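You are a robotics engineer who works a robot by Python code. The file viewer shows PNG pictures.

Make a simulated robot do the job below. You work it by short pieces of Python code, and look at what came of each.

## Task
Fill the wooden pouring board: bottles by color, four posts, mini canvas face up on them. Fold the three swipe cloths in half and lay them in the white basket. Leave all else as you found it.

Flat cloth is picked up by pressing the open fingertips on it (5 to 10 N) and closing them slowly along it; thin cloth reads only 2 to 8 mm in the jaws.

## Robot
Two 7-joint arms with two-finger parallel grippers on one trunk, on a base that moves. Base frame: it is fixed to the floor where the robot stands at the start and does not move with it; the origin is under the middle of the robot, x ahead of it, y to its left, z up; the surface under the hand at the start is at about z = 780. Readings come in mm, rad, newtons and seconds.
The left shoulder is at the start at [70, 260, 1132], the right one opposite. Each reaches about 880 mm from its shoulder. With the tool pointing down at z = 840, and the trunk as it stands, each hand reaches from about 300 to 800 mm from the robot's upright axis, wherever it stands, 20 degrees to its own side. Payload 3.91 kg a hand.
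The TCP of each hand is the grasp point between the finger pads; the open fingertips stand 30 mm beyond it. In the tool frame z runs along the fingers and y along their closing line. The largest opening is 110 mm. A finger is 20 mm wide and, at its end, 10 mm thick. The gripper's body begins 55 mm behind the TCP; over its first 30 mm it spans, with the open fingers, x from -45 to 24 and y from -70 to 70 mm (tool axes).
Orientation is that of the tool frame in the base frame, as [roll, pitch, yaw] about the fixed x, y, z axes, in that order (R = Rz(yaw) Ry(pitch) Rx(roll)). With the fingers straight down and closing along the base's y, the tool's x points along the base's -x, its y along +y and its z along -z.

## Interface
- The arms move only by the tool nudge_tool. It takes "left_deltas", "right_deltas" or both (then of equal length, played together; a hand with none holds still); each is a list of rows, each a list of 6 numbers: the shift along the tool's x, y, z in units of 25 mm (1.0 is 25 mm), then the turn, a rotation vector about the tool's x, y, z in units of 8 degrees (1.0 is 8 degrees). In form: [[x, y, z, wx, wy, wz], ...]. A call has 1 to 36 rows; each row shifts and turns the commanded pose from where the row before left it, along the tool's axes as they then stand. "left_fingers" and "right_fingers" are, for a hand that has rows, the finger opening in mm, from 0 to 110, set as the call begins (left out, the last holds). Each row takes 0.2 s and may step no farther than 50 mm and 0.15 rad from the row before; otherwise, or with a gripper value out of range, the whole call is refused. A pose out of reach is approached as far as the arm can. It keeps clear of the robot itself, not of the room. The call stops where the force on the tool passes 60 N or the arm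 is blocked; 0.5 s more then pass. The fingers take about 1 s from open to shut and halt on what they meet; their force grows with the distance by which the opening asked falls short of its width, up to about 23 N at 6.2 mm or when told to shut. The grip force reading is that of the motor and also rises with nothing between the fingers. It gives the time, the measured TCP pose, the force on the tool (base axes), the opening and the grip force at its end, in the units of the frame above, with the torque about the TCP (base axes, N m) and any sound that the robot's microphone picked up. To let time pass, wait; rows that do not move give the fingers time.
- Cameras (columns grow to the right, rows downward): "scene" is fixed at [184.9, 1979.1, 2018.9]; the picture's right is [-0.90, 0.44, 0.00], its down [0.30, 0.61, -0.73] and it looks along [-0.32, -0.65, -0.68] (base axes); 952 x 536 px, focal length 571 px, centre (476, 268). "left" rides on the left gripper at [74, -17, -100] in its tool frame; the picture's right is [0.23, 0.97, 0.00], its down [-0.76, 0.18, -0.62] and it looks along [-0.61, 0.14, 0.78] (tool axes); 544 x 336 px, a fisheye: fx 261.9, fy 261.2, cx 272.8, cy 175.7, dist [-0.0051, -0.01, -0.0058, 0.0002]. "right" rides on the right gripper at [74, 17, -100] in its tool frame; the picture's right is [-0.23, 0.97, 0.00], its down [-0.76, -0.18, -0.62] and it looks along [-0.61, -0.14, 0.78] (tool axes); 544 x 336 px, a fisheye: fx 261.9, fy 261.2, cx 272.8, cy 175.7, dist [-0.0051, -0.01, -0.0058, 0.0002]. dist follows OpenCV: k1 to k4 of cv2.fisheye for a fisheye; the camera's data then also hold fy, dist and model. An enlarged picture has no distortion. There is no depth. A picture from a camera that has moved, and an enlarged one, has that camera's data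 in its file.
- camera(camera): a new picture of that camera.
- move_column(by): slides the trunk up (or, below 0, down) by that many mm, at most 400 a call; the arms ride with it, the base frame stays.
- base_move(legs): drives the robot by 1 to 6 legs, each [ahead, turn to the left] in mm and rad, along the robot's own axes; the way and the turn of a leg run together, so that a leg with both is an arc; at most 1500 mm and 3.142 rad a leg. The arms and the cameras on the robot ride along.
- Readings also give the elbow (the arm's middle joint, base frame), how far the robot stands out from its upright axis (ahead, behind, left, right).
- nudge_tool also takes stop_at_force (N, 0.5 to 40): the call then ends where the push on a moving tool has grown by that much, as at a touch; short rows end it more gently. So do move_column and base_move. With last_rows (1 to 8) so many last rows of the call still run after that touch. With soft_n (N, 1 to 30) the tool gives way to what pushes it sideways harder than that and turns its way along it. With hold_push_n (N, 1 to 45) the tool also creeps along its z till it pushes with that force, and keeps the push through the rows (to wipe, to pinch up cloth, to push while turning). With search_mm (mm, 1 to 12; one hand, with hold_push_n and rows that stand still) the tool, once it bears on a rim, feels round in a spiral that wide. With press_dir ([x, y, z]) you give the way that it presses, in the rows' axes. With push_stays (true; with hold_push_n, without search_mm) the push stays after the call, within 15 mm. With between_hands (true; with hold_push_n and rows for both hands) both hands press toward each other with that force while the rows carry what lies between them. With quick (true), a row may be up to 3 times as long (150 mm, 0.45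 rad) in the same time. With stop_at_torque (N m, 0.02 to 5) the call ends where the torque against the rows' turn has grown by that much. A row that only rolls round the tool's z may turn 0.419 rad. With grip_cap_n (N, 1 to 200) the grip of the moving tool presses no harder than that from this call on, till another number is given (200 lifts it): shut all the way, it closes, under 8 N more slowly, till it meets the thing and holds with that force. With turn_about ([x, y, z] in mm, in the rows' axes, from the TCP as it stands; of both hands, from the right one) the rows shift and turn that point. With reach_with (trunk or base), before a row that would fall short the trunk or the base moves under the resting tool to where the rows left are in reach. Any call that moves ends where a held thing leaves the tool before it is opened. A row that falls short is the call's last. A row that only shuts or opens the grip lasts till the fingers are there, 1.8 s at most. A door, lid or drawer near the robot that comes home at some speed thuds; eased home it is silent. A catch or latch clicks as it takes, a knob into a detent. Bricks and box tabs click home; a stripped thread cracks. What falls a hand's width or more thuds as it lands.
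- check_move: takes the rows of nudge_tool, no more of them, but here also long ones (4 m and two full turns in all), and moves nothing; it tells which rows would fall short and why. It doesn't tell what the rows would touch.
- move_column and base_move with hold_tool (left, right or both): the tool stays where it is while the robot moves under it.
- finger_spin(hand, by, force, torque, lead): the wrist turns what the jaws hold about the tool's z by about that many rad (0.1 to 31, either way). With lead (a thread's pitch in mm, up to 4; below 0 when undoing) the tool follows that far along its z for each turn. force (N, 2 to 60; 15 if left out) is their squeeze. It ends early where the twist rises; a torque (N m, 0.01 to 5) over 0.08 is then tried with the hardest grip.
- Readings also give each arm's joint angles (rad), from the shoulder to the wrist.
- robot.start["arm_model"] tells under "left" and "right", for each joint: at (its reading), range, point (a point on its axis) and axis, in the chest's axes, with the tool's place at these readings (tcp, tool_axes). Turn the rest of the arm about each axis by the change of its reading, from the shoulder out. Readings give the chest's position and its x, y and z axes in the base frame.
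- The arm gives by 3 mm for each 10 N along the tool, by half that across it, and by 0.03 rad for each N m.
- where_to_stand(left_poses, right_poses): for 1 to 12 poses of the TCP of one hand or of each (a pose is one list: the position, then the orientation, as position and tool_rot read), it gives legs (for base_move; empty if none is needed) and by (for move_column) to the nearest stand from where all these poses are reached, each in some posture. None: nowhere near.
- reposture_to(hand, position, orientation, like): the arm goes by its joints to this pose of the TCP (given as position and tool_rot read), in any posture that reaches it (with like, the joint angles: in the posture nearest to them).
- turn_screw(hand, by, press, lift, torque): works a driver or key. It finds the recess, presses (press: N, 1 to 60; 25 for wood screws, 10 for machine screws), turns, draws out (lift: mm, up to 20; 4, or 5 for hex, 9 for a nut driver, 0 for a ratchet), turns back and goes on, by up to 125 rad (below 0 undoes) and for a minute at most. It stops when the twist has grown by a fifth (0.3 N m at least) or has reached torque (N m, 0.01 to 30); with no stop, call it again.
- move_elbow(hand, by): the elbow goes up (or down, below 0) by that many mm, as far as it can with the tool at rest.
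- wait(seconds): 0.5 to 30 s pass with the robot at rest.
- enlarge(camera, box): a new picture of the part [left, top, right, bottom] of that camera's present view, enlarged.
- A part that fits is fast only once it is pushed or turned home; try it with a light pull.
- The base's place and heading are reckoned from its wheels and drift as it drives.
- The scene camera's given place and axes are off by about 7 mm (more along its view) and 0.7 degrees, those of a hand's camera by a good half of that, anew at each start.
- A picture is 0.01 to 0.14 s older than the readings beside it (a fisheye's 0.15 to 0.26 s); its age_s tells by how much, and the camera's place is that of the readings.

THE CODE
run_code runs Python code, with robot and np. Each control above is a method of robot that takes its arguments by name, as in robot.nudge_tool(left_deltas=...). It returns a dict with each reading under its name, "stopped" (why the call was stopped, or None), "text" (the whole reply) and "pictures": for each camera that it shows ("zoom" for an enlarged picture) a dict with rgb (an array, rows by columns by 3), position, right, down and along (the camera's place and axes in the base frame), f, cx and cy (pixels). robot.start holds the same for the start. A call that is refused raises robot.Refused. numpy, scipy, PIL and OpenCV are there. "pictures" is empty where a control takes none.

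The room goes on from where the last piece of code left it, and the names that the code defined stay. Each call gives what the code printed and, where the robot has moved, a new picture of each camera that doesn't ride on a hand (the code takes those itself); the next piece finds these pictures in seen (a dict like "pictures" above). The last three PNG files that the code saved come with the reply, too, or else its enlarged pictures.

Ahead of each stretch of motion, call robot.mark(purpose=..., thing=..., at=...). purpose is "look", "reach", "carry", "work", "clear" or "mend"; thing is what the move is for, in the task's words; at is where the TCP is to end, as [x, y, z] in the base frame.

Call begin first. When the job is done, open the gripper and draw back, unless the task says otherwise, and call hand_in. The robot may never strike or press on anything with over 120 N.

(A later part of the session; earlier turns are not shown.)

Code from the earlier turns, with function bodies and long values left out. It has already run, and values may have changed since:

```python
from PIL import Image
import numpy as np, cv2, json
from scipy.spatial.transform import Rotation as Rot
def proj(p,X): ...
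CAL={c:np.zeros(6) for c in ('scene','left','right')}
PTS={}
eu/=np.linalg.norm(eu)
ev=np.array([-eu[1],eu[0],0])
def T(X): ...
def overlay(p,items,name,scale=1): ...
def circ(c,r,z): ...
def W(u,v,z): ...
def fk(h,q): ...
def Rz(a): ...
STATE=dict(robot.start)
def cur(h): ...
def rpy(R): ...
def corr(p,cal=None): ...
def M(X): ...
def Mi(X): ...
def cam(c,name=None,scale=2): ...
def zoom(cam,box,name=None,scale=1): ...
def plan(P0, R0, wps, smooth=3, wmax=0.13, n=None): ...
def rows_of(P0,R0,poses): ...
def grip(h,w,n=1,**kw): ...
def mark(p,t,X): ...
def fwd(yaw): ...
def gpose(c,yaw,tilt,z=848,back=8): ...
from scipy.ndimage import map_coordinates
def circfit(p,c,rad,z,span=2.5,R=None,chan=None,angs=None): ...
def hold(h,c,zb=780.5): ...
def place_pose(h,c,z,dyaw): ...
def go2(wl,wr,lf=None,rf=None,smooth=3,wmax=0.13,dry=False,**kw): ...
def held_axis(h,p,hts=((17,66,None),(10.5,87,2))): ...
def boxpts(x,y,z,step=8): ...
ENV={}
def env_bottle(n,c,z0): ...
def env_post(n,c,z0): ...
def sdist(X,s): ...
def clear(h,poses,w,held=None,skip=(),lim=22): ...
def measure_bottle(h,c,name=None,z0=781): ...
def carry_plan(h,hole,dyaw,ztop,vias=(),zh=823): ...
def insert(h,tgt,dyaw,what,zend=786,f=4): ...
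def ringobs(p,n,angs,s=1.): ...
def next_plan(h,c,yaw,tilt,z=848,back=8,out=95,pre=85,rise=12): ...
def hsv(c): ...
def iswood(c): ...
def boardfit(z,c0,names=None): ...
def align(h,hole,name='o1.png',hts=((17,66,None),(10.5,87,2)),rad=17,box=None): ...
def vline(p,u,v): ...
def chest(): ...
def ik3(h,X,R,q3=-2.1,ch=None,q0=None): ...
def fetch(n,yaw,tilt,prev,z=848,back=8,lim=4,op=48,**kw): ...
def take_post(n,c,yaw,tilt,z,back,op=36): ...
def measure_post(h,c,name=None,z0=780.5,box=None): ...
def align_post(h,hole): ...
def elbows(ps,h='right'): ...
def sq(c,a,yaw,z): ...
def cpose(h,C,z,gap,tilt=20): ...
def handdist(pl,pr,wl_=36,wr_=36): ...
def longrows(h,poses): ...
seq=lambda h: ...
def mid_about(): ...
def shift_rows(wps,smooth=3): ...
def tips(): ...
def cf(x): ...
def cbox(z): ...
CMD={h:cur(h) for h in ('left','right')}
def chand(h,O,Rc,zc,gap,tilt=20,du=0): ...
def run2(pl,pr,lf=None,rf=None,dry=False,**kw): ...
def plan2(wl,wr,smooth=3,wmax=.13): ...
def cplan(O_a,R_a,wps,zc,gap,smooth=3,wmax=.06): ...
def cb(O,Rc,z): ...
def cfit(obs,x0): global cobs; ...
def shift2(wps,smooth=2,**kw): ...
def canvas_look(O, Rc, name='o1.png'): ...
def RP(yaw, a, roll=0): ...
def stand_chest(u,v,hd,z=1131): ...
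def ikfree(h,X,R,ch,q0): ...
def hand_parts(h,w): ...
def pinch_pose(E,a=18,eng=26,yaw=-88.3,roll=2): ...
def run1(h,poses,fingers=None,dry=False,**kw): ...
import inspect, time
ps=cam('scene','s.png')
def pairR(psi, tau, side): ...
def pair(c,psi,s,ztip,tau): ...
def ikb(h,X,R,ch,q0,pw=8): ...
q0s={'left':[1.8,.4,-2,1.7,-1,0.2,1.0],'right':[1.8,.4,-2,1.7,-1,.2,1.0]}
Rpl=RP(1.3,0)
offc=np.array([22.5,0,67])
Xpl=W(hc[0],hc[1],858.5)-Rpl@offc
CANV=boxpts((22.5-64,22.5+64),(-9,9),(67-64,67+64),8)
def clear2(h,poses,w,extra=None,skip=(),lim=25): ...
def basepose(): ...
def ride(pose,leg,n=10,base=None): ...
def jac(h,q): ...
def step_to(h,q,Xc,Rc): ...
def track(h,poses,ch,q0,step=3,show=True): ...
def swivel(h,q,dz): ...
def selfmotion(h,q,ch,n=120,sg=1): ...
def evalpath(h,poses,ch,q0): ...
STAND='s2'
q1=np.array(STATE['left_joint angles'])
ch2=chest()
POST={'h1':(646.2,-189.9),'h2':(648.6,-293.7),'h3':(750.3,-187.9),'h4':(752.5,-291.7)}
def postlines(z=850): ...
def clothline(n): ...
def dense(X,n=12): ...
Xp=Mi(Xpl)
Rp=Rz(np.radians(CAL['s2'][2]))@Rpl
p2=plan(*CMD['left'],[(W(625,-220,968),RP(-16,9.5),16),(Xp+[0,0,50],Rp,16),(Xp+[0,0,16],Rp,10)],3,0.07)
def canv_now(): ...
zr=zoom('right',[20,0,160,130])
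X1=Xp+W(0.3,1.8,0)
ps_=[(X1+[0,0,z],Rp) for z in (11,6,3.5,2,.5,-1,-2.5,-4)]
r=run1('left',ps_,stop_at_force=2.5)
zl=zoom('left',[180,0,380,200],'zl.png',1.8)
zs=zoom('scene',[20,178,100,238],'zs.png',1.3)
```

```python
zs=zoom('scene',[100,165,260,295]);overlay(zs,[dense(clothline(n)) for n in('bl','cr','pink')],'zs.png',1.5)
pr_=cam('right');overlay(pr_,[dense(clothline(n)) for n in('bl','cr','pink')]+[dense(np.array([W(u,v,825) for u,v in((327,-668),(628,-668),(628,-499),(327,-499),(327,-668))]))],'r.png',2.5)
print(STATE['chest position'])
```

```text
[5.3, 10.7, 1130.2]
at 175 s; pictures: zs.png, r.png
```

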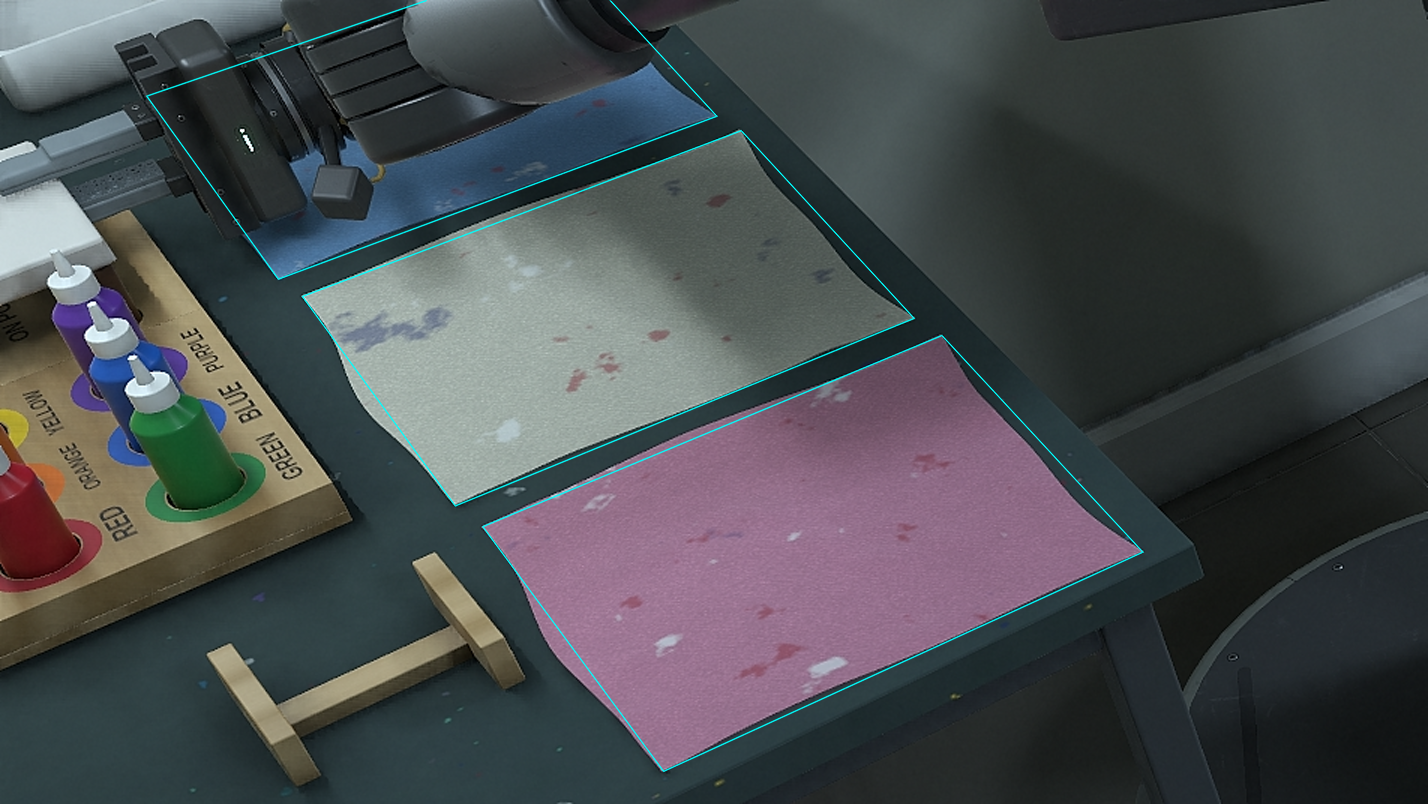

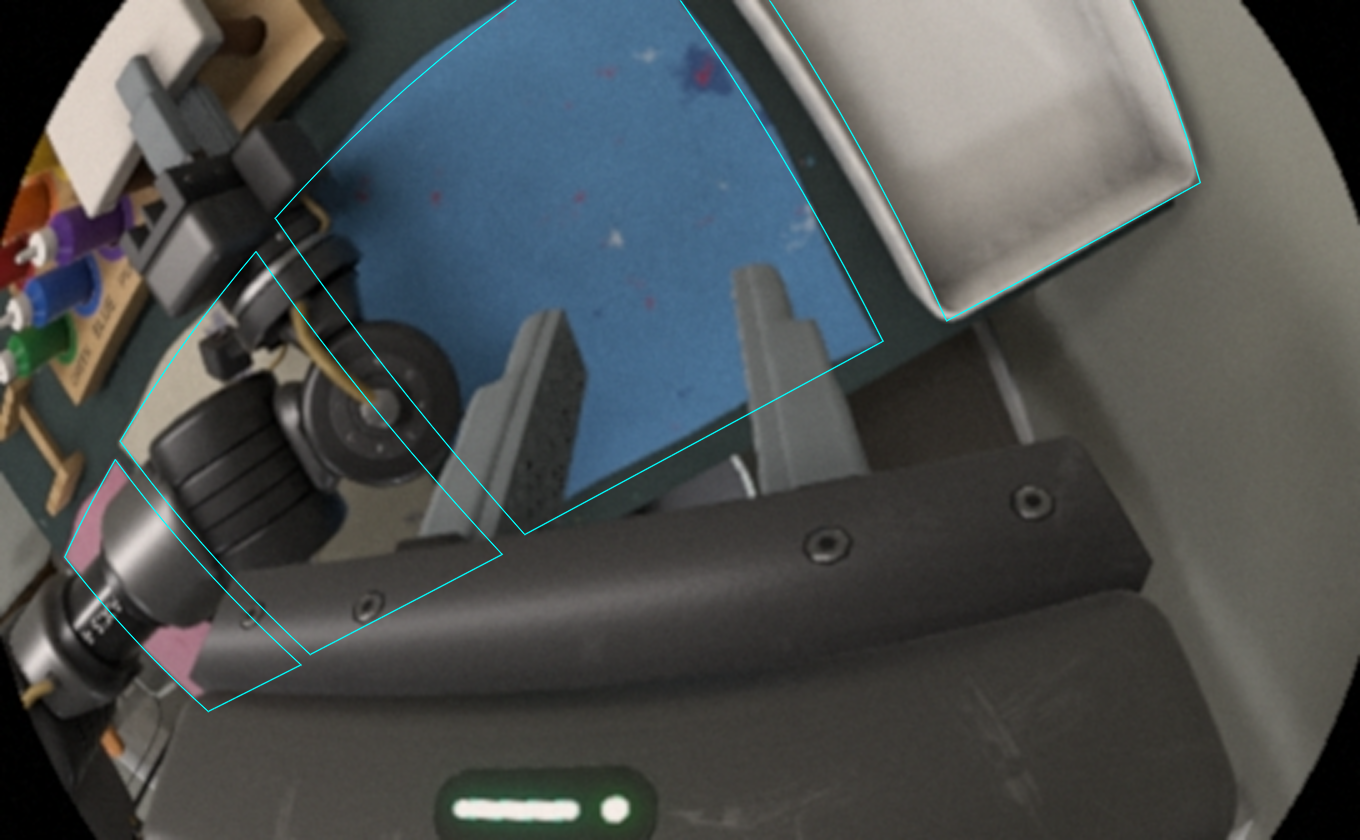

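```python
def rect(p,u0,u1,v0,v1,z,res=1.):
    us=np.arange(u1,u0,-res);vs=np.arange(v1,v0,-res);U,V=np.meshgrid(us,vs,indexing='ij')
    X=U[...,None]*eu+V[...,None]*ev+[0,0,z];q=corr(p);uv=proj(q,X.reshape(-1,3));bad=(X.reshape(-1,3)-q['position'])@q['along']<=0;uv[bad]=-10
    uv=uv.reshape(*U.shape,2).astype(np.float32)
    return cv2.remap(np.asarray(p['rgb']).astype(np.uint8),uv[...,0],uv[...,1],cv2.INTER_CUBIC),U,V
im,U,V=rect(ps,270,600,-500,360,782,.5)
hs=cv2.cvtColor(cv2.GaussianBlur(im,(0,0),1),cv2.COLOR_RGB2HSV)
im2,_,_=rect(zs,270,600,-500,360,782,.5)
out=np.vstack([im,im2]);Image.fromarray(out).save('rect.png')
def outline(im,U,V,c):
    g=cv2.GaussianBlur(im.astype(np.float32).sum(2),(0,0),1.5);res=U[0,0]-U[1,0];o={}
    for nm,ax,sg in(('far',0,1),('near',0,-1),('left',1,1),('right',1,-1)):
        e=[]
        for t in np.linspace(-112,112,15):
            s=np.arange(108,140,.25);P=np.zeros((len(s),2));P[:,ax]=c[ax]+sg*s;P[:,1-ax]=c[1-ax]+t
            v=map_coordinates(g,[(U[0,0]-P[:,0])/res,(V[0,0]-P[:,1])/res],order=1);e.append(P[np.argmin(np.gradient(v)),ax])
        o[nm]=np.array(e)
    return o
for n,c,I in(('bl',(441,-347),im),('cr',(435,-72),im2),('pink',(428,202),im2)):
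    o=outline(I,U,V,c);print(n)
    for k in o: print('  ',k,o[k].round())
    print('  mid u',((o['far']+o['near'])/2).round(),'mean',((o['far']+o['near'])/2).mean().round(1),'mid v',((o['left']+o['right'])/2).mean().round(1))
```

```text
bl
   far [566. 566. 566. 567. 569. 572. 573. 574. 573. 571. 569. 568. 567. 567. 565.]
   near [315. 317. 319. 320. 320. 320. 319. 319. 319. 320. 321. 320. 319. 317. 314.]
   left [-225. -227. -225. -227. -226. -226. -226. -226. -229. -227. -230. -230. -229. -228. -226.]
   right [-474. -472. -476. -475. -476. -478. -482. -480. -482. -482. -481. -479. -478. -477. -475.]
  mid u [440. 442. 443. 444. 445. 446. 446. 446. 446. 446. 445. 444. 443. 442. 440.] mean 443.8 mid v -352.5
cr
   far [559. 559. 559. 560. 562. 565. 566. 567. 566. 565. 563. 561. 560. 559. 559.]
   near [308. 311. 313. 314. 314. 314. 313. 313. 313. 313. 314. 314. 313. 311. 308.]
   left [53. 53. 51. 52. 52. 52. 52. 51. 50. 49. 48. 47. 48. 49. 50.]
   right [-195. -195. -195. -197. -198. -200. -201. -203. -203. -202. -201. -200. -198. -197. -197.]
  mid u [434. 435. 436. 437. 438. 439. 440. 440. 440. 439. 438. 438. 436. 435. 434.] mean 437.2 mid v -74.1
pink
   far [553. 553. 553. 554. 556. 558. 560. 561. 560. 558. 557. 555. 553. 553. 552.]
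   near [302. 304. 306. 307. 307. 307. 307. 306. 306. 307. 308. 308. 307. 305. 302.]
   left [328. 327. 326. 327. 327. 327. 327. 326. 325. 323. 323. 323. 323. 324. 326.]
   right [80. 80. 80. 79. 77. 75. 73. 72. 71. 72. 74. 75. 76. 77. 78.]
  mid u [428. 428. 430. 430. 432. 433. 433. 434. 433. 433. 432. 431. 430. 429. 427.] mean 430.8 mid v 200.7
at 175 s; pictures: rect.png
```

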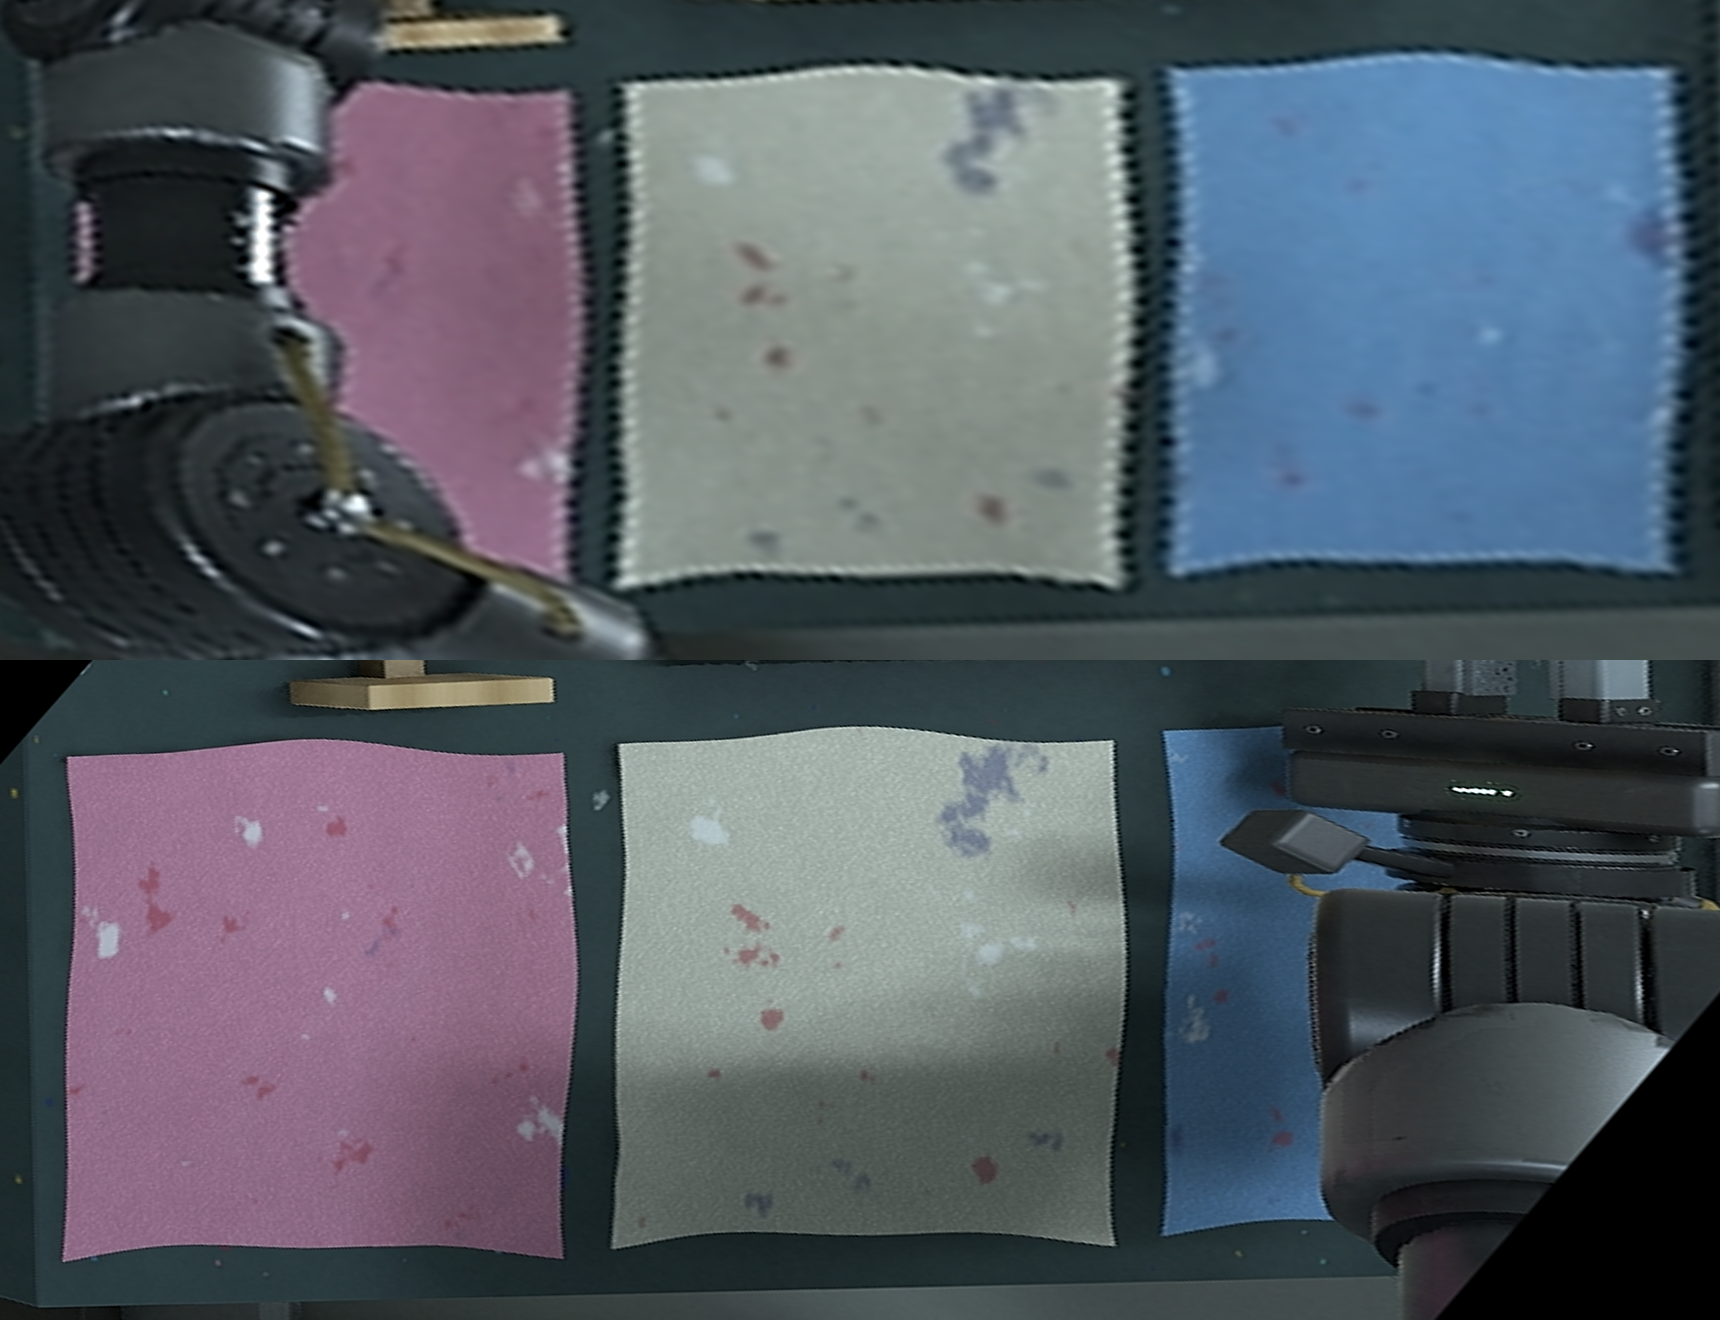

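```python
ENV['canvas']=[('b',635,764,-305,-176,850,867)]
CL={'bl':(441.5,-350),'cr':(435,-73.5),'pink':(428.5,201.5)};SP=98
def odo(pp):
    Rs=Rz(np.radians(CAL[STAND][2]));return {h:(Mi(P),Rs@R) for h,(P,R) in pp.items()}
P,R=CMD['left']
pw=[(P,R)]+[(P+R@[0,0,-d],R) for d in (4,14,28,44)]
clear2('left',pw,36,lim=15)
hov=odo(pair(CL['bl'],90,SP,830,0))
save_cmd=dict(CMD);CMD['left']=pw[-1]
pl,pr=plan2([(W(545,-258,875),RP(1.3,22),22),(hov['left'][0]+[0,0,12],hov['left'][1],22),(hov['left'][0],hov['left'][1],12)],[(hov['right'][0],hov['right'][1],20)],3,0.11)
CMD.update(save_cmd)
ql=track('left',pw+pl,chest(),STATE['left_joint angles'],4);qr=track('right',pr,chest(),STATE['right_joint angles'],6)
clear2('left',pl,60,lim=30);clear2('right',pr,60,lim=30);handdist(pl,pr,60,60)
```

```text
clear left {('finger', 'board'): (13.4, 0), ('finger', 'P2'): (10.1, 2), ('finger', 'canvas'): (9.1, 0)}
   0 [ 1.28 -0.12 -2.    1.14 -0.1  -1.77  0.59] 0.0 elbow [ 469.    6. 1010.]
   4 [ 1.26 -0.14 -1.99  1.24 -0.11 -1.9   0.58] 0.0 elbow [ 464.    2. 1004.]
   8 [ 1.15 -0.06 -1.64  1.46 -0.11 -1.94  0.33] 0.0 elbow [469.  30. 975.]
   12 [ 0.88 -0.08 -1.11  1.6  -0.23 -1.99  0.06] 10.5 elbow [426.  42. 903.]
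   16 [ 0.7  -0.27 -0.7   1.52 -0.27 -1.99 -0.19] 39.8 elbow [357.   6. 871.]
   20 [ 0.61 -0.32 -0.62  1.51  0.11 -1.99 -0.55] 78.7 elbow [325.   3. 854.]
   22 [ 0.58 -0.32 -0.61  1.51  0.11 -1.99 -0.56] 79.1 elbow [319.   6. 849.]
   left end [ 0.58 -0.32 -0.61  1.51  0.11 -1.99 -0.56] elbow [319.   6. 849.] min [319.  -8. 849.] max [ 471.   55. 1010.] margin j6 0.01 err 81.6
   0 [ 2.09  0.49 -1.99  1.82 -1.24  0.24 -0.33] 0.0 elbow [ 183. -523. 1292.]
   6 [ 1.98  0.47 -2.    1.73 -1.26  0.21  0.04] 0.0 elbow [ 203. -524. 1258.]
   12 [ 1.86  0.45 -2.    1.6  -1.26  0.2   0.4 ] 0.0 elbow [ 219. -526. 1218.]
   17 [ 1.77  0.45 -1.98  1.5  -1.26  0.2   0.63] 0.0 elbow [ 226. -526. 1189.]
   right end [ 1.77  0.45 -1.98  1.5  -1.26  0.2   0.63] elbow [ 226. -526. 1189.] min [ 183. -526. 1189.] max [ 226. -523. 1292.] margin j5 0.20 err 0.0
 clear left {('finger', 'board'): (8.2, 0), ('finger', 'P2'): (28.9, 0), ('finger', 'canvas'): (28.9, 0), ('body', 'table'): (22.7, 0)}
 clear right {}
 hands apart [93, 84, 75, 73, 73, 71, 68, 67, 67, 69, 71, 74, 77, 79, 83, 88, 91, 92]
at 175 s; pictures: none, as the robot has not moved
```

```python
q_w=evalpath('left',pw,chest(),STATE['left_joint angles'])[0];chs=chest()
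print(ikb('left',*hov['left'],chs,q0s['left']))
res=[];t0=time.time();rng=np.random.default_rng(1)
for k in range(220):
    a=(rng.uniform(500,600),rng.uniform(-275,-190),rng.uniform(870,960),rng.uniform(-35,5),rng.uniform(15,65),rng.uniform(-30,30))
    via=(W(*a[:3]),RP(*a[3:]),22)
    p2=plan(*pw[-1],[via,(hov['left'][0],hov['left'][1],22)],3,0.11)
    q,E,mg,er=evalpath('left',p2,chs,q_w)
    if er<.5 and E[:,2].min()>980: res.append((len(p2),-mg.min(),E[:,2].min(),E[-1],np.array(a),q))
    if time.time()-t0>45: break
res.sort(key=lambda a:(a[0],a[1]))
for a in res[:15]: print(*[np.round(x,2) for x in a])
print(len(res),k,time.time()-t0)
```

```text
(array([ 1.82, -0.21, -2.01,  1.4 , -1.13,  0.32,  2.04]), 0.0, array([ 460.,  -24., 1208.]), 0.2)
0 219 30.53040623664856
at 175 s; pictures: none, as the robot has not moved
```

```python
qt=ikb('left',*hov['left'],chs,q0s['left'])[0]
S=selfmotion('left',qt,chs,sg=-1)[::-1]+[qt]+selfmotion('left',qt,chs)
for q in S[::6]: print(q,T(fk('left',q)[2][3]@chs[1].T+chs[0]).round())
def jline(h,qa,qb,ch,n=12,show=True):
    jp=[]
    for f in np.linspace(0,1,n+1):
        q=qa+f*(qb-qa);p,R_,P_=fk(h,q);X=ch[1]@p+ch[0];Rr=ch[1]@R_;jp.append((X,Rr))
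        if show: print(round(f,2),T(X).round(),'z',T(Rr[:,2]),'x',T(Rr[:,0]),'elbow',T(P_[3]@ch[1].T+ch[0]).round())
    return jp
print(q_w);jp=jline('left',q_w,qt,chs)
```

```text
[ 1.66 -0.17 -1.73  1.31 -1.42  0.13  1.91] [ 474.  -18. 1158.]
[ 1.76 -0.19 -1.9   1.37 -1.25  0.25  1.98] [ 468.  -21. 1188.]
[ 1.85 -0.22 -2.06  1.41 -1.07  0.35  2.07] [ 456.  -26. 1217.]
[ 1.94 -0.26 -2.21  1.45 -0.87  0.44  2.17] [ 440.  -33. 1243.]
[ 2.02 -0.32 -2.36  1.48 -0.66  0.5   2.28] [ 420.  -43. 1264.]
[ 1.26 -0.14 -1.99  1.24 -0.11 -1.9   0.58]
0.0 [ 589. -262.  859.] z [1.   0.02 0.  ] x [-0.02  1.    0.  ] elbow [ 464.    2. 1004.]
0.08 [ 591. -298.  863.] z [ 0.99 -0.16 -0.05] x [ 0.16  0.99 -0.06] elbow [ 467.   -2. 1021.]
0.17 [ 587. -329.  864.] z [ 0.94 -0.32 -0.12] x [ 0.31  0.95 -0.12] elbow [ 470.   -6. 1038.]
0.25 [ 578. -354.  861.] z [ 0.87 -0.45 -0.21] x [ 0.42  0.89 -0.17] elbow [ 473.   -9. 1055.]
0.33 [ 565. -372.  856.] z [ 0.78 -0.54 -0.32] x [ 0.49  0.84 -0.23] elbow [ 474.  -12. 1072.]
0.42 [ 550. -381.  850.] z [ 0.68 -0.59 -0.43] x [ 0.52  0.8  -0.28] elbow [ 475.  -15. 1089.]
0.5 [ 534. -382.  842.] z [ 0.57 -0.6  -0.55] x [ 0.52  0.79 -0.32] elbow [ 475.  -17. 1106.]
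0.58 [ 518. -375.  836.] z [ 0.47 -0.57 -0.67] x [ 0.49  0.8  -0.34] elbow [ 475.  -19. 1123.]
0.67 [ 502. -360.  832.] z [ 0.36 -0.51 -0.78] x [ 0.43  0.84 -0.34] elbow [ 473.  -21. 1140.]
0.75 [ 486. -338.  831.] z [ 0.27 -0.41 -0.87] x [ 0.35  0.89 -0.31] elbow [ 471.  -22. 1158.]
0.83 [ 471. -311.  835.] z [ 0.18 -0.28 -0.94] x [ 0.25  0.94 -0.24] elbow [ 468.  -23. 1175.]
0.92 [ 456. -281.  845.] z [ 0.09 -0.15 -0.99] x [ 0.13  0.98 -0.13] elbow [ 465.  -24. 1191.]
1.0 [ 441. -249.  860.] z [-0. -0. -1.] x [ 0.  1. -0.] elbow [ 460.  -24. 1208.]
at 175 s; pictures: none, as the robot has not moved
```

```python
def blend(jp,so,sp,lift,n):
    (Pa,Ra),(Pb,Rb)=jp[0],jp[-1];rv=Rot.from_matrix(Ra.T@Rb).as_rotvec();out=[]
    for k in range(1,n+1):
        t=k/n;f=t*t*(3-2*t)*.6+.4*t;x=f*(len(jp)-1);i=min(int(x),len(jp)-2);g=x-i
        Pj=jp[i][0]+g*(jp[i+1][0]-jp[i][0]);Rj=jp[i][1]@Rot.from_rotvec(g*Rot.from_matrix(jp[i][1].T@jp[i+1][1]).as_rotvec()).as_matrix()
        Ps=Pa+f*(Pb-Pa);Rs=Ra@Rot.from_rotvec(f*rv).as_matrix()
        out.append((Ps+sp*(Pj-Ps)*[1,1,0]+[0,0,lift*np.sin(np.pi*f)],Rs@Rot.from_rotvec(so*Rot.from_matrix(Rs.T@Rj).as_rotvec()).as_matrix()))
    return out
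jp=jline('left',q_w,qt,chs,24,False);jp[0]=pw[-1];jp[-1]=hov['left']
for so in (.5,.7,.85,1):
    for sp in (0,.3,.6):
        for lift in (10,40):
            p2=blend(jp,so,sp,lift,22);q,E,mg,er=evalpath('left',p2,chs,q_w)
            print(so,sp,lift,q,E[:,2].min().round(),E[-1].round(),'j%d %.2f'%(mg.argmin()+1,mg.min()),'err %.1f'%er)
```

```text
0.5 0 10 [ 0.66 -0.24 -0.87  1.48  0.73 -1.98 -0.94] 833.0 [349.  17. 857.] j6 0.03 err 93.5
0.5 0 40 [ 0.62 -0.22 -0.85  1.55  0.61 -1.97 -0.84] 847.0 [345.  28. 847.] j6 0.04 err 96.6
0.5 0.3 10 [ 0.57 -0.2  -0.79  1.61  0.41 -1.93 -0.7 ] 833.0 [334.  40. 833.] j6 0.07 err 107.0
0.5 0.3 40 [ 0.58 -0.24 -0.75  1.59  0.34 -1.98 -0.68] 839.0 [333.  29. 839.] j6 0.03 err 91.6
0.5 0.6 10 [ 0.61 -0.3  -0.7   1.47  0.35 -1.95 -0.71] 853.0 [329.   7. 853.] j2 0.04 err 89.2
0.5 0.6 40 [ 0.6  -0.34 -0.6   1.46  0.12 -2.   -0.58] 857.0 [320.  -4. 857.] j6 0.01 err 75.2
0.7 0 10 [ 0.62 -0.26 -0.79  1.49  0.55 -1.92 -0.84] 811.0 [336.  17. 850.] j2 0.05 err 102.1
0.7 0 40 [ 0.57 -0.26 -0.69  1.58  0.22 -1.97 -0.61] 839.0 [325.  24. 839.] j6 0.03 err 91.0
0.7 0.3 10 [ 0.64 -0.39 -0.55  1.37  0.11 -1.96 -0.58] 841.0 [319. -19. 869.] j2 0.01 err 85.1
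0.7 0.3 40 [ 0.59 -0.34 -0.59  1.45  0.08 -1.93 -0.56] 853.0 [316.  -2. 853.] j2 0.04 err 91.7
0.7 0.6 10 [ 0.61 -0.36 -0.58  1.45  0.11 -2.   -0.58] 860.0 [320.  -8. 860.] j6 0.01 err 74.2
0.7 0.6 40 [ 0.6  -0.34 -0.6   1.44  0.15 -1.95 -0.62] 856.0 [320.  -3. 856.] j2 0.03 err 85.7
0.85 0 10 [ 0.64 -0.39 -0.56  1.38  0.11 -1.97 -0.59] 819.0 [319. -19. 869.] j2 0.01 err 77.9
0.85 0 40 [ 0.62 -0.27 -0.77  1.48  0.5  -1.94 -0.81] 827.0 [335.  12. 852.] j2 0.05 err 96.1
0.85 0.3 10 [ 0.58 -0.3  -0.63  1.49  0.23 -1.93 -0.7 ] 842.0 [322.  11. 847.] j2 0.02 err 96.0
0.85 0.3 40 [ 0.62 -0.23 -0.83  1.54  0.58 -1.97 -0.83] 847.0 [343.  26. 847.] j2 0.03 err 95.0
0.85 0.6 10 [ 0.63 -0.39 -0.55  1.39  0.08 -1.97 -0.57] 857.0 [318. -18. 867.] j2 0.01 err 78.0
0.85 0.6 40 [ 0.61 -0.32 -0.67  1.44  0.32 -1.93 -0.73] 855.0 [326.   2. 855.] j6 0.08 err 93.7
1 0 10 [ 0.64 -0.09 -0.25  1.31 -1.22 -1.37  0.37] 830.0 [387.  77. 846.] j6 0.13 err 236.2
1 0 40 [ 0.59 -0.27 -0.71  1.55  0.29 -1.99 -0.66] 821.0 [330.  19. 845.] j6 0.02 err 85.3
1 0.3 10 [ 0.6  -0.33 -0.62  1.49  0.14 -1.99 -0.59] 839.0 [321.   1. 853.] j6 0.02 err 78.1
1 0.3 40 [ 0.59 -0.34 -0.59  1.46  0.1  -1.94 -0.57] 839.0 [317.  -1. 853.] j2 0.06 err 89.5
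1 0.6 10 [ 1.08 -0.25 -0.86  0.72 -1.28 -0.97  0.87] 902.0 [430. -21. 976.] j6 0.14 err 173.4
1 0.6 40 [ 1.21 -0.3  -0.14  0.3  -1.35 -1.43  0.52] 891.0 [ 448.  -30. 1032.] j2 0.10 err 149.3
at 175 s; pictures: none, as the robot has not moved
```

```python
res=[];t0=time.time();rng=np.random.default_rng(2)
for k in range(400):
    a=(rng.uniform(500,590),rng.uniform(-330,-230),rng.uniform(870,950),rng.uniform(-70,-25),rng.uniform(0,35),rng.uniform(-30,20))
    via=(W(*a[:3]),RP(*a[3:]),22)
    p2=plan(*pw[-1],[via,(hov['left'][0],hov['left'][1],22)],3,0.125)
    q,E,mg,er=evalpath('left',p2,chs,q_w)
    if er<.5 and E[:,2].min()>950: res.append((len(p2),-mg.min(),E[:,2].min(),E[-1],np.array(a),q))
    if time.time()-t0>50: break
res.sort(key=lambda a:(a[0],a[1]))
for a in res[:20]: print(*[np.round(x,2) for x in a])
print(len(res),k,time.time()-t0)
```

```text
20 -0.13 980.3 [ 471.67  -19.04 1173.44] [ 569.61 -230.04  870.92  -48.88   26.03  -18.44] [ 1.71 -0.18 -1.82  1.34 -1.33  0.19  1.94]
21 -0.13 985.08 [ 471.1   -19.27 1175.94] [ 584.95 -305.53  921.26  -53.8    24.41  -25.65] [ 1.72 -0.18 -1.83  1.35 -1.32  0.2   1.95]
21 -0.13 988.03 [ 469.38  -19.98 1182.76] [ 531.05 -280.75  875.64  -56.     25.37  -24.7 ] [ 1.74 -0.18 -1.87  1.36 -1.28  0.23  1.97]
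21 -0.09 974.5 [ 473.    -18.51 1166.7 ] [ 582.74 -314.59  886.76  -49.2    28.02   -6.52] [ 1.69 -0.17 -1.78  1.33 -1.37  0.17  1.93]
21 -0.01 960.87 [ 475.1   -17.77 1150.88] [ 556.94 -323.13  910.17  -48.99   17.05   -9.27] [ 1.64 -0.17 -1.7   1.3  -1.45  0.1   1.89]
22 -0.12 975.13 [ 471.93  -18.93 1172.18] [ 517.08 -286.75  944.92  -55.12   20.19  -12.11] [ 1.71 -0.18 -1.81  1.34 -1.34  0.19  1.94]
22 -0.09 951.77 [ 473.16  -18.45 1165.74] [ 502.01 -293.57  946.68  -59.76   24.03  -15.01] [ 1.68 -0.17 -1.78  1.33 -1.38  0.16  1.92]
22 -0.08 1004.33 [ 472.31  -18.78 1170.34] [ 572.81 -292.87  886.06  -46.7    21.44   11.89] [ 1.7  -0.17 -1.8   1.34 -1.35  0.18  1.93]
22 -0.03 1009.41 [ 471.11  -19.26 1175.9 ] [ 573.27 -238.24  935.33  -54.56   12.88  -17.84] [ 1.72 -0.18 -1.83  1.35 -1.32  0.2   1.95]
22 -0.02 1007.31 [ 474.89  -17.84 1153.17] [ 579.39 -309.64  896.22  -61.41   28.49  -22.33] [ 1.64 -0.17 -1.71  1.31 -1.44  0.11  1.9 ]
22 -0.02 1007.9 [ 474.94  -17.82 1152.65] [ 520.42 -304.75  901.    -56.1    15.86  -18.92] [ 1.64 -0.17 -1.71  1.31 -1.45  0.11  1.89]
22 -0.02 1008.62 [ 474.95  -17.82 1152.5 ] [ 547.   -293.6   924.9   -52.53   14.48  -16.52] [ 1.64 -0.17 -1.71  1.31 -1.45  0.11  1.89]
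22 -0.02 961.85 [ 474.95  -17.82 1152.5 ] [ 528.57 -328.27  932.49  -62.34   26.31  -27.32] [ 1.64 -0.17 -1.71  1.31 -1.45  0.11  1.89]
22 -0.02 1007.65 [ 474.96  -17.82 1152.41] [ 565.93 -284.71  883.97  -54.64   21.32  -13.29] [ 1.64 -0.17 -1.71  1.31 -1.45  0.11  1.89]
22 -0.02 1007.28 [ 475.    -17.8  1152.03] [ 572.03 -273.21  877.31  -53.69   33.12    2.75] [ 1.64 -0.17 -1.7   1.3  -1.45  0.1   1.89]
22 -0.02 1008.19 [ 474.97  -17.81 1152.32] [ 575.01 -233.5   879.56  -50.12   19.03   -1.88] [ 1.64 -0.17 -1.71  1.31 -1.45  0.11  1.89]
22 -0.02 978.91 [ 475.    -17.8  1151.97] [ 566.73 -278.19  887.95  -64.62   31.41  -29.16] [ 1.64 -0.17 -1.7   1.3  -1.45  0.1   1.89]
22 -0.02 1007.1 [ 474.98  -17.81 1152.18] [ 510.47 -275.24  879.51  -57.63   26.83  -12.12] [ 1.64 -0.17 -1.71  1.31 -1.45  0.11  1.89]
22 -0.02 1007.21 [ 474.96  -17.82 1152.43] [ 505.29 -301.08  895.86  -61.83   25.84  -20.99] [ 1.64 -0.17 -1.71  1.31 -1.45  0.11  1.89]
22 -0.02 1008.52 [ 475.02  -17.8  1151.83] [ 574.64 -280.19  925.4   -54.74   18.3   -19.19] [ 1.64 -0.17 -1.7   1.3  -1.45  0.1   1.89]
111 399 47.63210678100586
at 175 s; pictures: none, as the robot has not moved
```

```python
def sub(start,poses,k=3):
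    out=[];pp=[start]+list(poses)
    for (Pa,Ra),(Pb,Rb) in zip(pp[:-1],pp[1:]):
        rv=Rot.from_matrix(Ra.T@Rb).as_rotvec()
        out+=[(Pa+f*(Pb-Pa),Ra@Rot.from_rotvec(f*rv).as_matrix()) for f in np.arange(1,k+1)/k]
    return out
save_cmd=dict(CMD);CMD['left']=pw[-1]
for a in ((560,-262,895,-50,23,-15),(560,-255,895,-52,22,-12),(555,-262,895,-50,20,-8),(560,-262,895,-53,24,-18)):
    pl,pr=plan2([(W(*a[:3]),RP(*a[3:]),22),(hov['left'][0],hov['left'][1],20)],[(hov['right'][0],hov['right'][1],20)],3,0.12)
    print(a,len(pl))
    for k in (1,3): track('left',sub(pw[-1],pl,k),chs,q_w,0)
CMD.update(save_cmd)
clear2('left',pl,60,lim=30);clear2('right',pr,60,lim=30);handdist(pl,pr,60,60)
mark('clear','mini canvas',pw[-1][0])
r=run1('left',pw,fingers=36)
time.sleep(.4);pl_=cam('left','l.png')
```

```text
(560, -262, 895, -50, 23, -15) 21
   left end [ 1.64 -0.17 -1.7   1.3  -1.45  0.1   1.89] elbow [ 475.  -18. 1152.] min [469. -18. 993.] max [ 541.  146. 1154.] margin j5 0.02 err 0.0
   left end [ 1.64 -0.17 -1.7   1.3  -1.46  0.1   1.89] elbow [ 475.  -18. 1151.] min [ 466.  -18. 1003.] max [ 542.  146. 1151.] margin j5 0.01 err 0.0
(560, -255, 895, -52, 22, -12) 22
   left end [ 1.64 -0.17 -1.71  1.31 -1.45  0.11  1.89] elbow [ 475.  -18. 1152.] min [ 469.  -18. 1008.] max [ 547.  143. 1155.] margin j5 0.02 err 0.0
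   left end [ 1.64 -0.17 -1.7   1.3  -1.45  0.1   1.89] elbow [ 475.  -18. 1151.] min [ 466.  -18. 1005.] max [ 547.  142. 1151.] margin j5 0.01 err 0.0
(555, -262, 895, -50, 20, -8) 22
   left end [ 1.65 -0.17 -1.72  1.31 -1.43  0.12  1.9 ] elbow [ 475.  -18. 1155.] min [ 469.  -18. 1008.] max [ 544.  128. 1173.] margin j5 0.03 err 0.0
   left end [ 1.64 -0.17 -1.7   1.3  -1.46  0.1   1.89] elbow [ 475.  -18. 1151.] min [ 466.  -18. 1005.] max [ 544.  127. 1151.] margin j5 0.01 err 0.0
(560, -262, 895, -53, 24, -18) 22
   left end [ 1.64 -0.17 -1.7   1.3  -1.46  0.1   1.89] elbow [ 475.  -18. 1151.] min [ 469.  -18. 1007.] max [ 543.  154. 1152.] margin j5 0.01 err 0.0
   left end [ 1.64 -0.17 -1.7   1.3  -1.45  0.1   1.89] elbow [ 475.  -18. 1151.] min [ 465.  -18. 1005.] max [ 543.  152. 1151.] margin j5 0.01 err 0.0
 clear left {('finger', 'board'): (8.4, 0), ('finger', 'P2'): (25.6, 0), ('finger', 'canvas'): (26.4, 0), ('body', 'table'): (21.4, 0), ('wrist', 'table'): (29.4, 0)}
 clear right {}
 hands apart [98, 100, 103, 110, 117, 122, 129, 132, 134, 134, 131, 125, 121, 118, 116, 111, 107, 105, 100, 96, 94, 92]
t=176.6 stopped=None
 left T=[ 588.31 -261.68  858.7 ] F=[0.6, -1.7, -1.2] w=35.6 g=0.1 q=[1.258, -0.138, -1.991, 1.246, -0.106, -1.899, 0.581] elbow=[ 464.14    2.2  1004.  ]
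 left joints allow a turn about the tool's z of: [0.175, -3.491]
 err [-0.71  0.01 -0.02] [-0.03  0.11 -0.11] F [ 0.13 -1.8  -1.2 ]
at 177 s; pictures: scene, l.png
```

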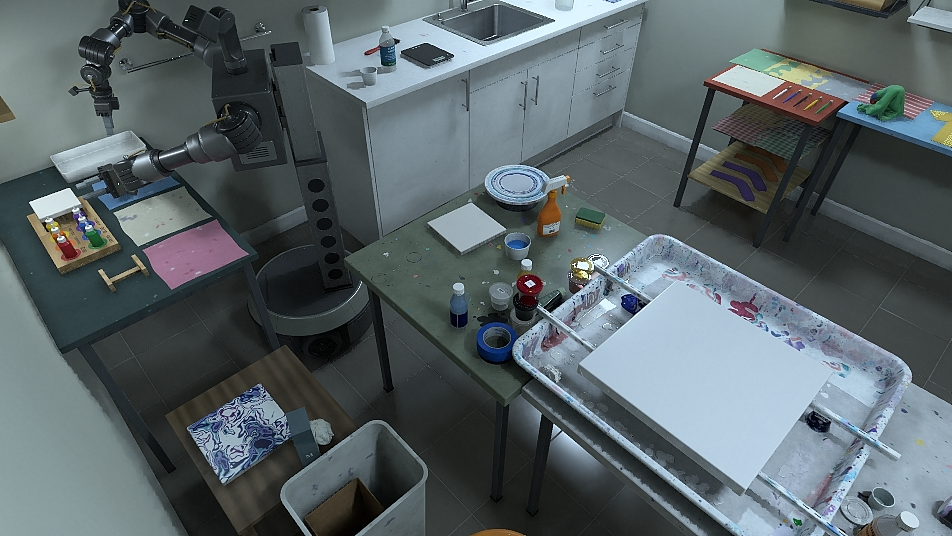

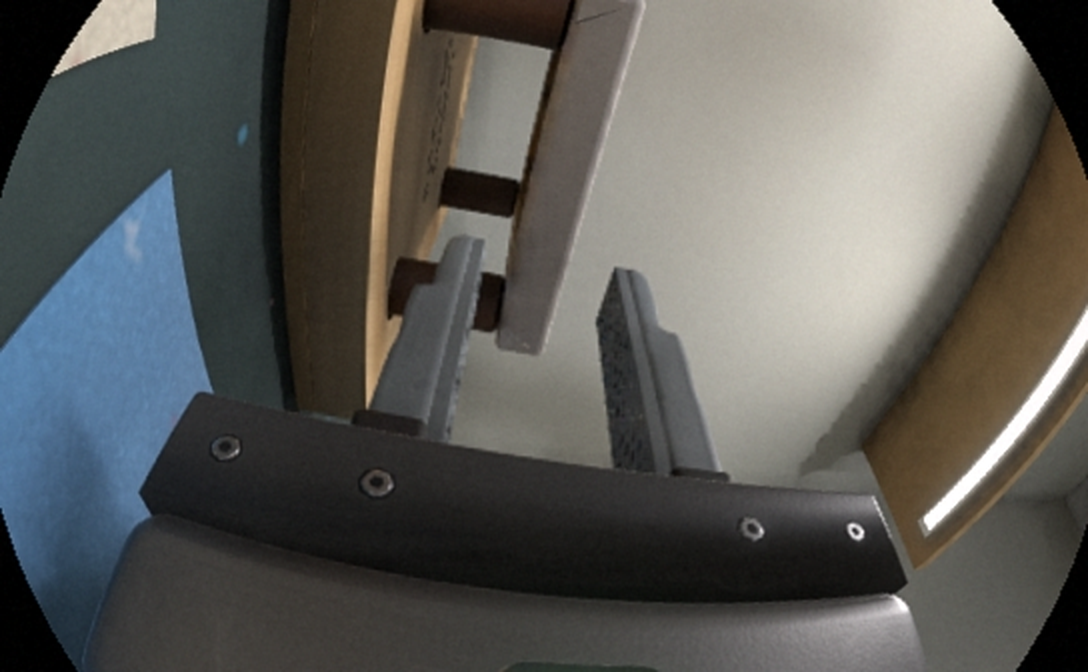

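```python
ql=np.array(STATE['left_joint angles'])
best=[]
for a in ((560,-262,895,-49,24,-15),(560,-262,895,-48,26,-15),(560,-262,895,-50,27,-18),(560,-262,895,-52,30,-18),(560,-262,895,-47,23,-15),(560,-262,895,-53,28,-22)):
    pl,pr=plan2([(W(*a[:3]),RP(*a[3:]),22),(hov['left'][0],hov['left'][1],20)],[(hov['right'][0],hov['right'][1],20)],3,0.12)
    o=[evalpath('left',sub(CMD['left'],pl,k),chs,ql) for k in (1,3)]
    print(a,[(round(x[0][4],2),int(x[1][:,2].min()),round(x[2].min(),2),round(x[3],1)) for x in o])
```

```text
(560, -262, 895, -49, 24, -15) [(np.float64(-1.45), 958, np.float64(0.02), np.float64(0.0)), (np.float64(-1.45), 966, np.float64(0.01), np.float64(0.0))]
(560, -262, 895, -48, 26, -15) [(np.float64(0.46), 818, np.float64(0.06), np.float64(129.2)), (np.float64(0.68), 842, np.float64(0.02), np.float64(100.9))]
(560, -262, 895, -50, 27, -18) [(np.float64(-1.44), 856, np.float64(0.03), np.float64(196.6)), (np.float64(-1.46), 931, np.float64(0.01), np.float64(0.0))]
(560, -262, 895, -52, 30, -18) [(np.float64(-1.35), 912, np.float64(0.11), np.float64(0.0)), (np.float64(-1.45), 925, np.float64(0.01), np.float64(0.0))]
(560, -262, 895, -47, 23, -15) [(np.float64(0.09), 834, np.float64(0.02), np.float64(77.7)), (np.float64(0.19), 842, np.float64(0.02), np.float64(74.6))]
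(560, -262, 895, -53, 28, -22) [(np.float64(-1.45), 940, np.float64(0.02), np.float64(0.0)), (np.float64(-1.45), 957, np.float64(0.01), np.float64(0.0))]
at 177 s; pictures: none, as the robot has not moved
```

```python
pl,pr=plan2([(W(556,-260,895),RP(-54,20,-10),22),(hov['left'][0],hov['left'][1],20)],[(hov['right'][0],hov['right'][1],20)],3,0.12)
o=[evalpath('left',sub(CMD['left'],pl,k),chs,ql) for k in (1,3)]
print([(round(x[0][4],2),int(x[1][:,2].min()),round(x[2].min(),2),round(x[3],1)) for x in o])
clear2('left',pl,60,lim=25);run2(pl,pr,dry=True)
assert all(x[1][:,2].min()>990 and x[3]<1 for x in o)
mark('reach','blue swipe cloth',hov['left'][0]-[0,0,48])
r=run2(pl,pr,60,60)
time.sleep(.4);pl_=cam('left');pr_=cam('right')
def midline(n): c=CL[n];return dense(np.array([W(c[0],c[1]-135,782),W(c[0],c[1]+135,782)]))
overlay(pl_,[dense(clothline('bl')),dense(clothline('cr')),midline('bl')],'l.png',2);overlay(pr_,[dense(clothline('bl')),midline('bl')],'r.png',2)
```

```text
[(np.float64(-1.45), 1007, np.float64(0.02), np.float64(0.0)), (np.float64(-1.45), 1005, np.float64(0.01), np.float64(0.0))]
 clear left {('finger', 'board'): (8.4, 0), ('body', 'table'): (21.1, 0)}
23 every row is in reach
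t=181.7 stopped=None
 left T=[ 440.72 -250.82  860.3 ] F=[0.7, 0.1, 0.3] w=59.6 g=0.0 q=[1.765, -0.19, -1.911, 1.367, -1.234, 0.262, 1.988] elbow=[ 467.    -21.39 1190.  ]
 right T=[ 440.45 -445.6   860.4 ] F=[-0.6, 0.0, 0.1] w=59.8 g=0.1 q=[1.801, 0.442, -2.037, 1.517, -1.215, 0.227, 0.646] elbow=[ 226.46 -523.63 1198.  ]
 left joints allow a turn about the tool's z of: [3.316, -1.047]
 right joints allow a turn about the tool's z of: [2.443, -3.84]
 err left [-0.5  -1.33  0.3 ] [-0.19  0.04 -0.01] F [ 0.7  -0.09  0.3 ]
 err right [-0.26 -0.11  0.4 ] [ 0.01 -0.02  0.2 ] F [-0.58  0.16  0.1 ]
at 182 s; pictures: scene, l.png, r.png
```

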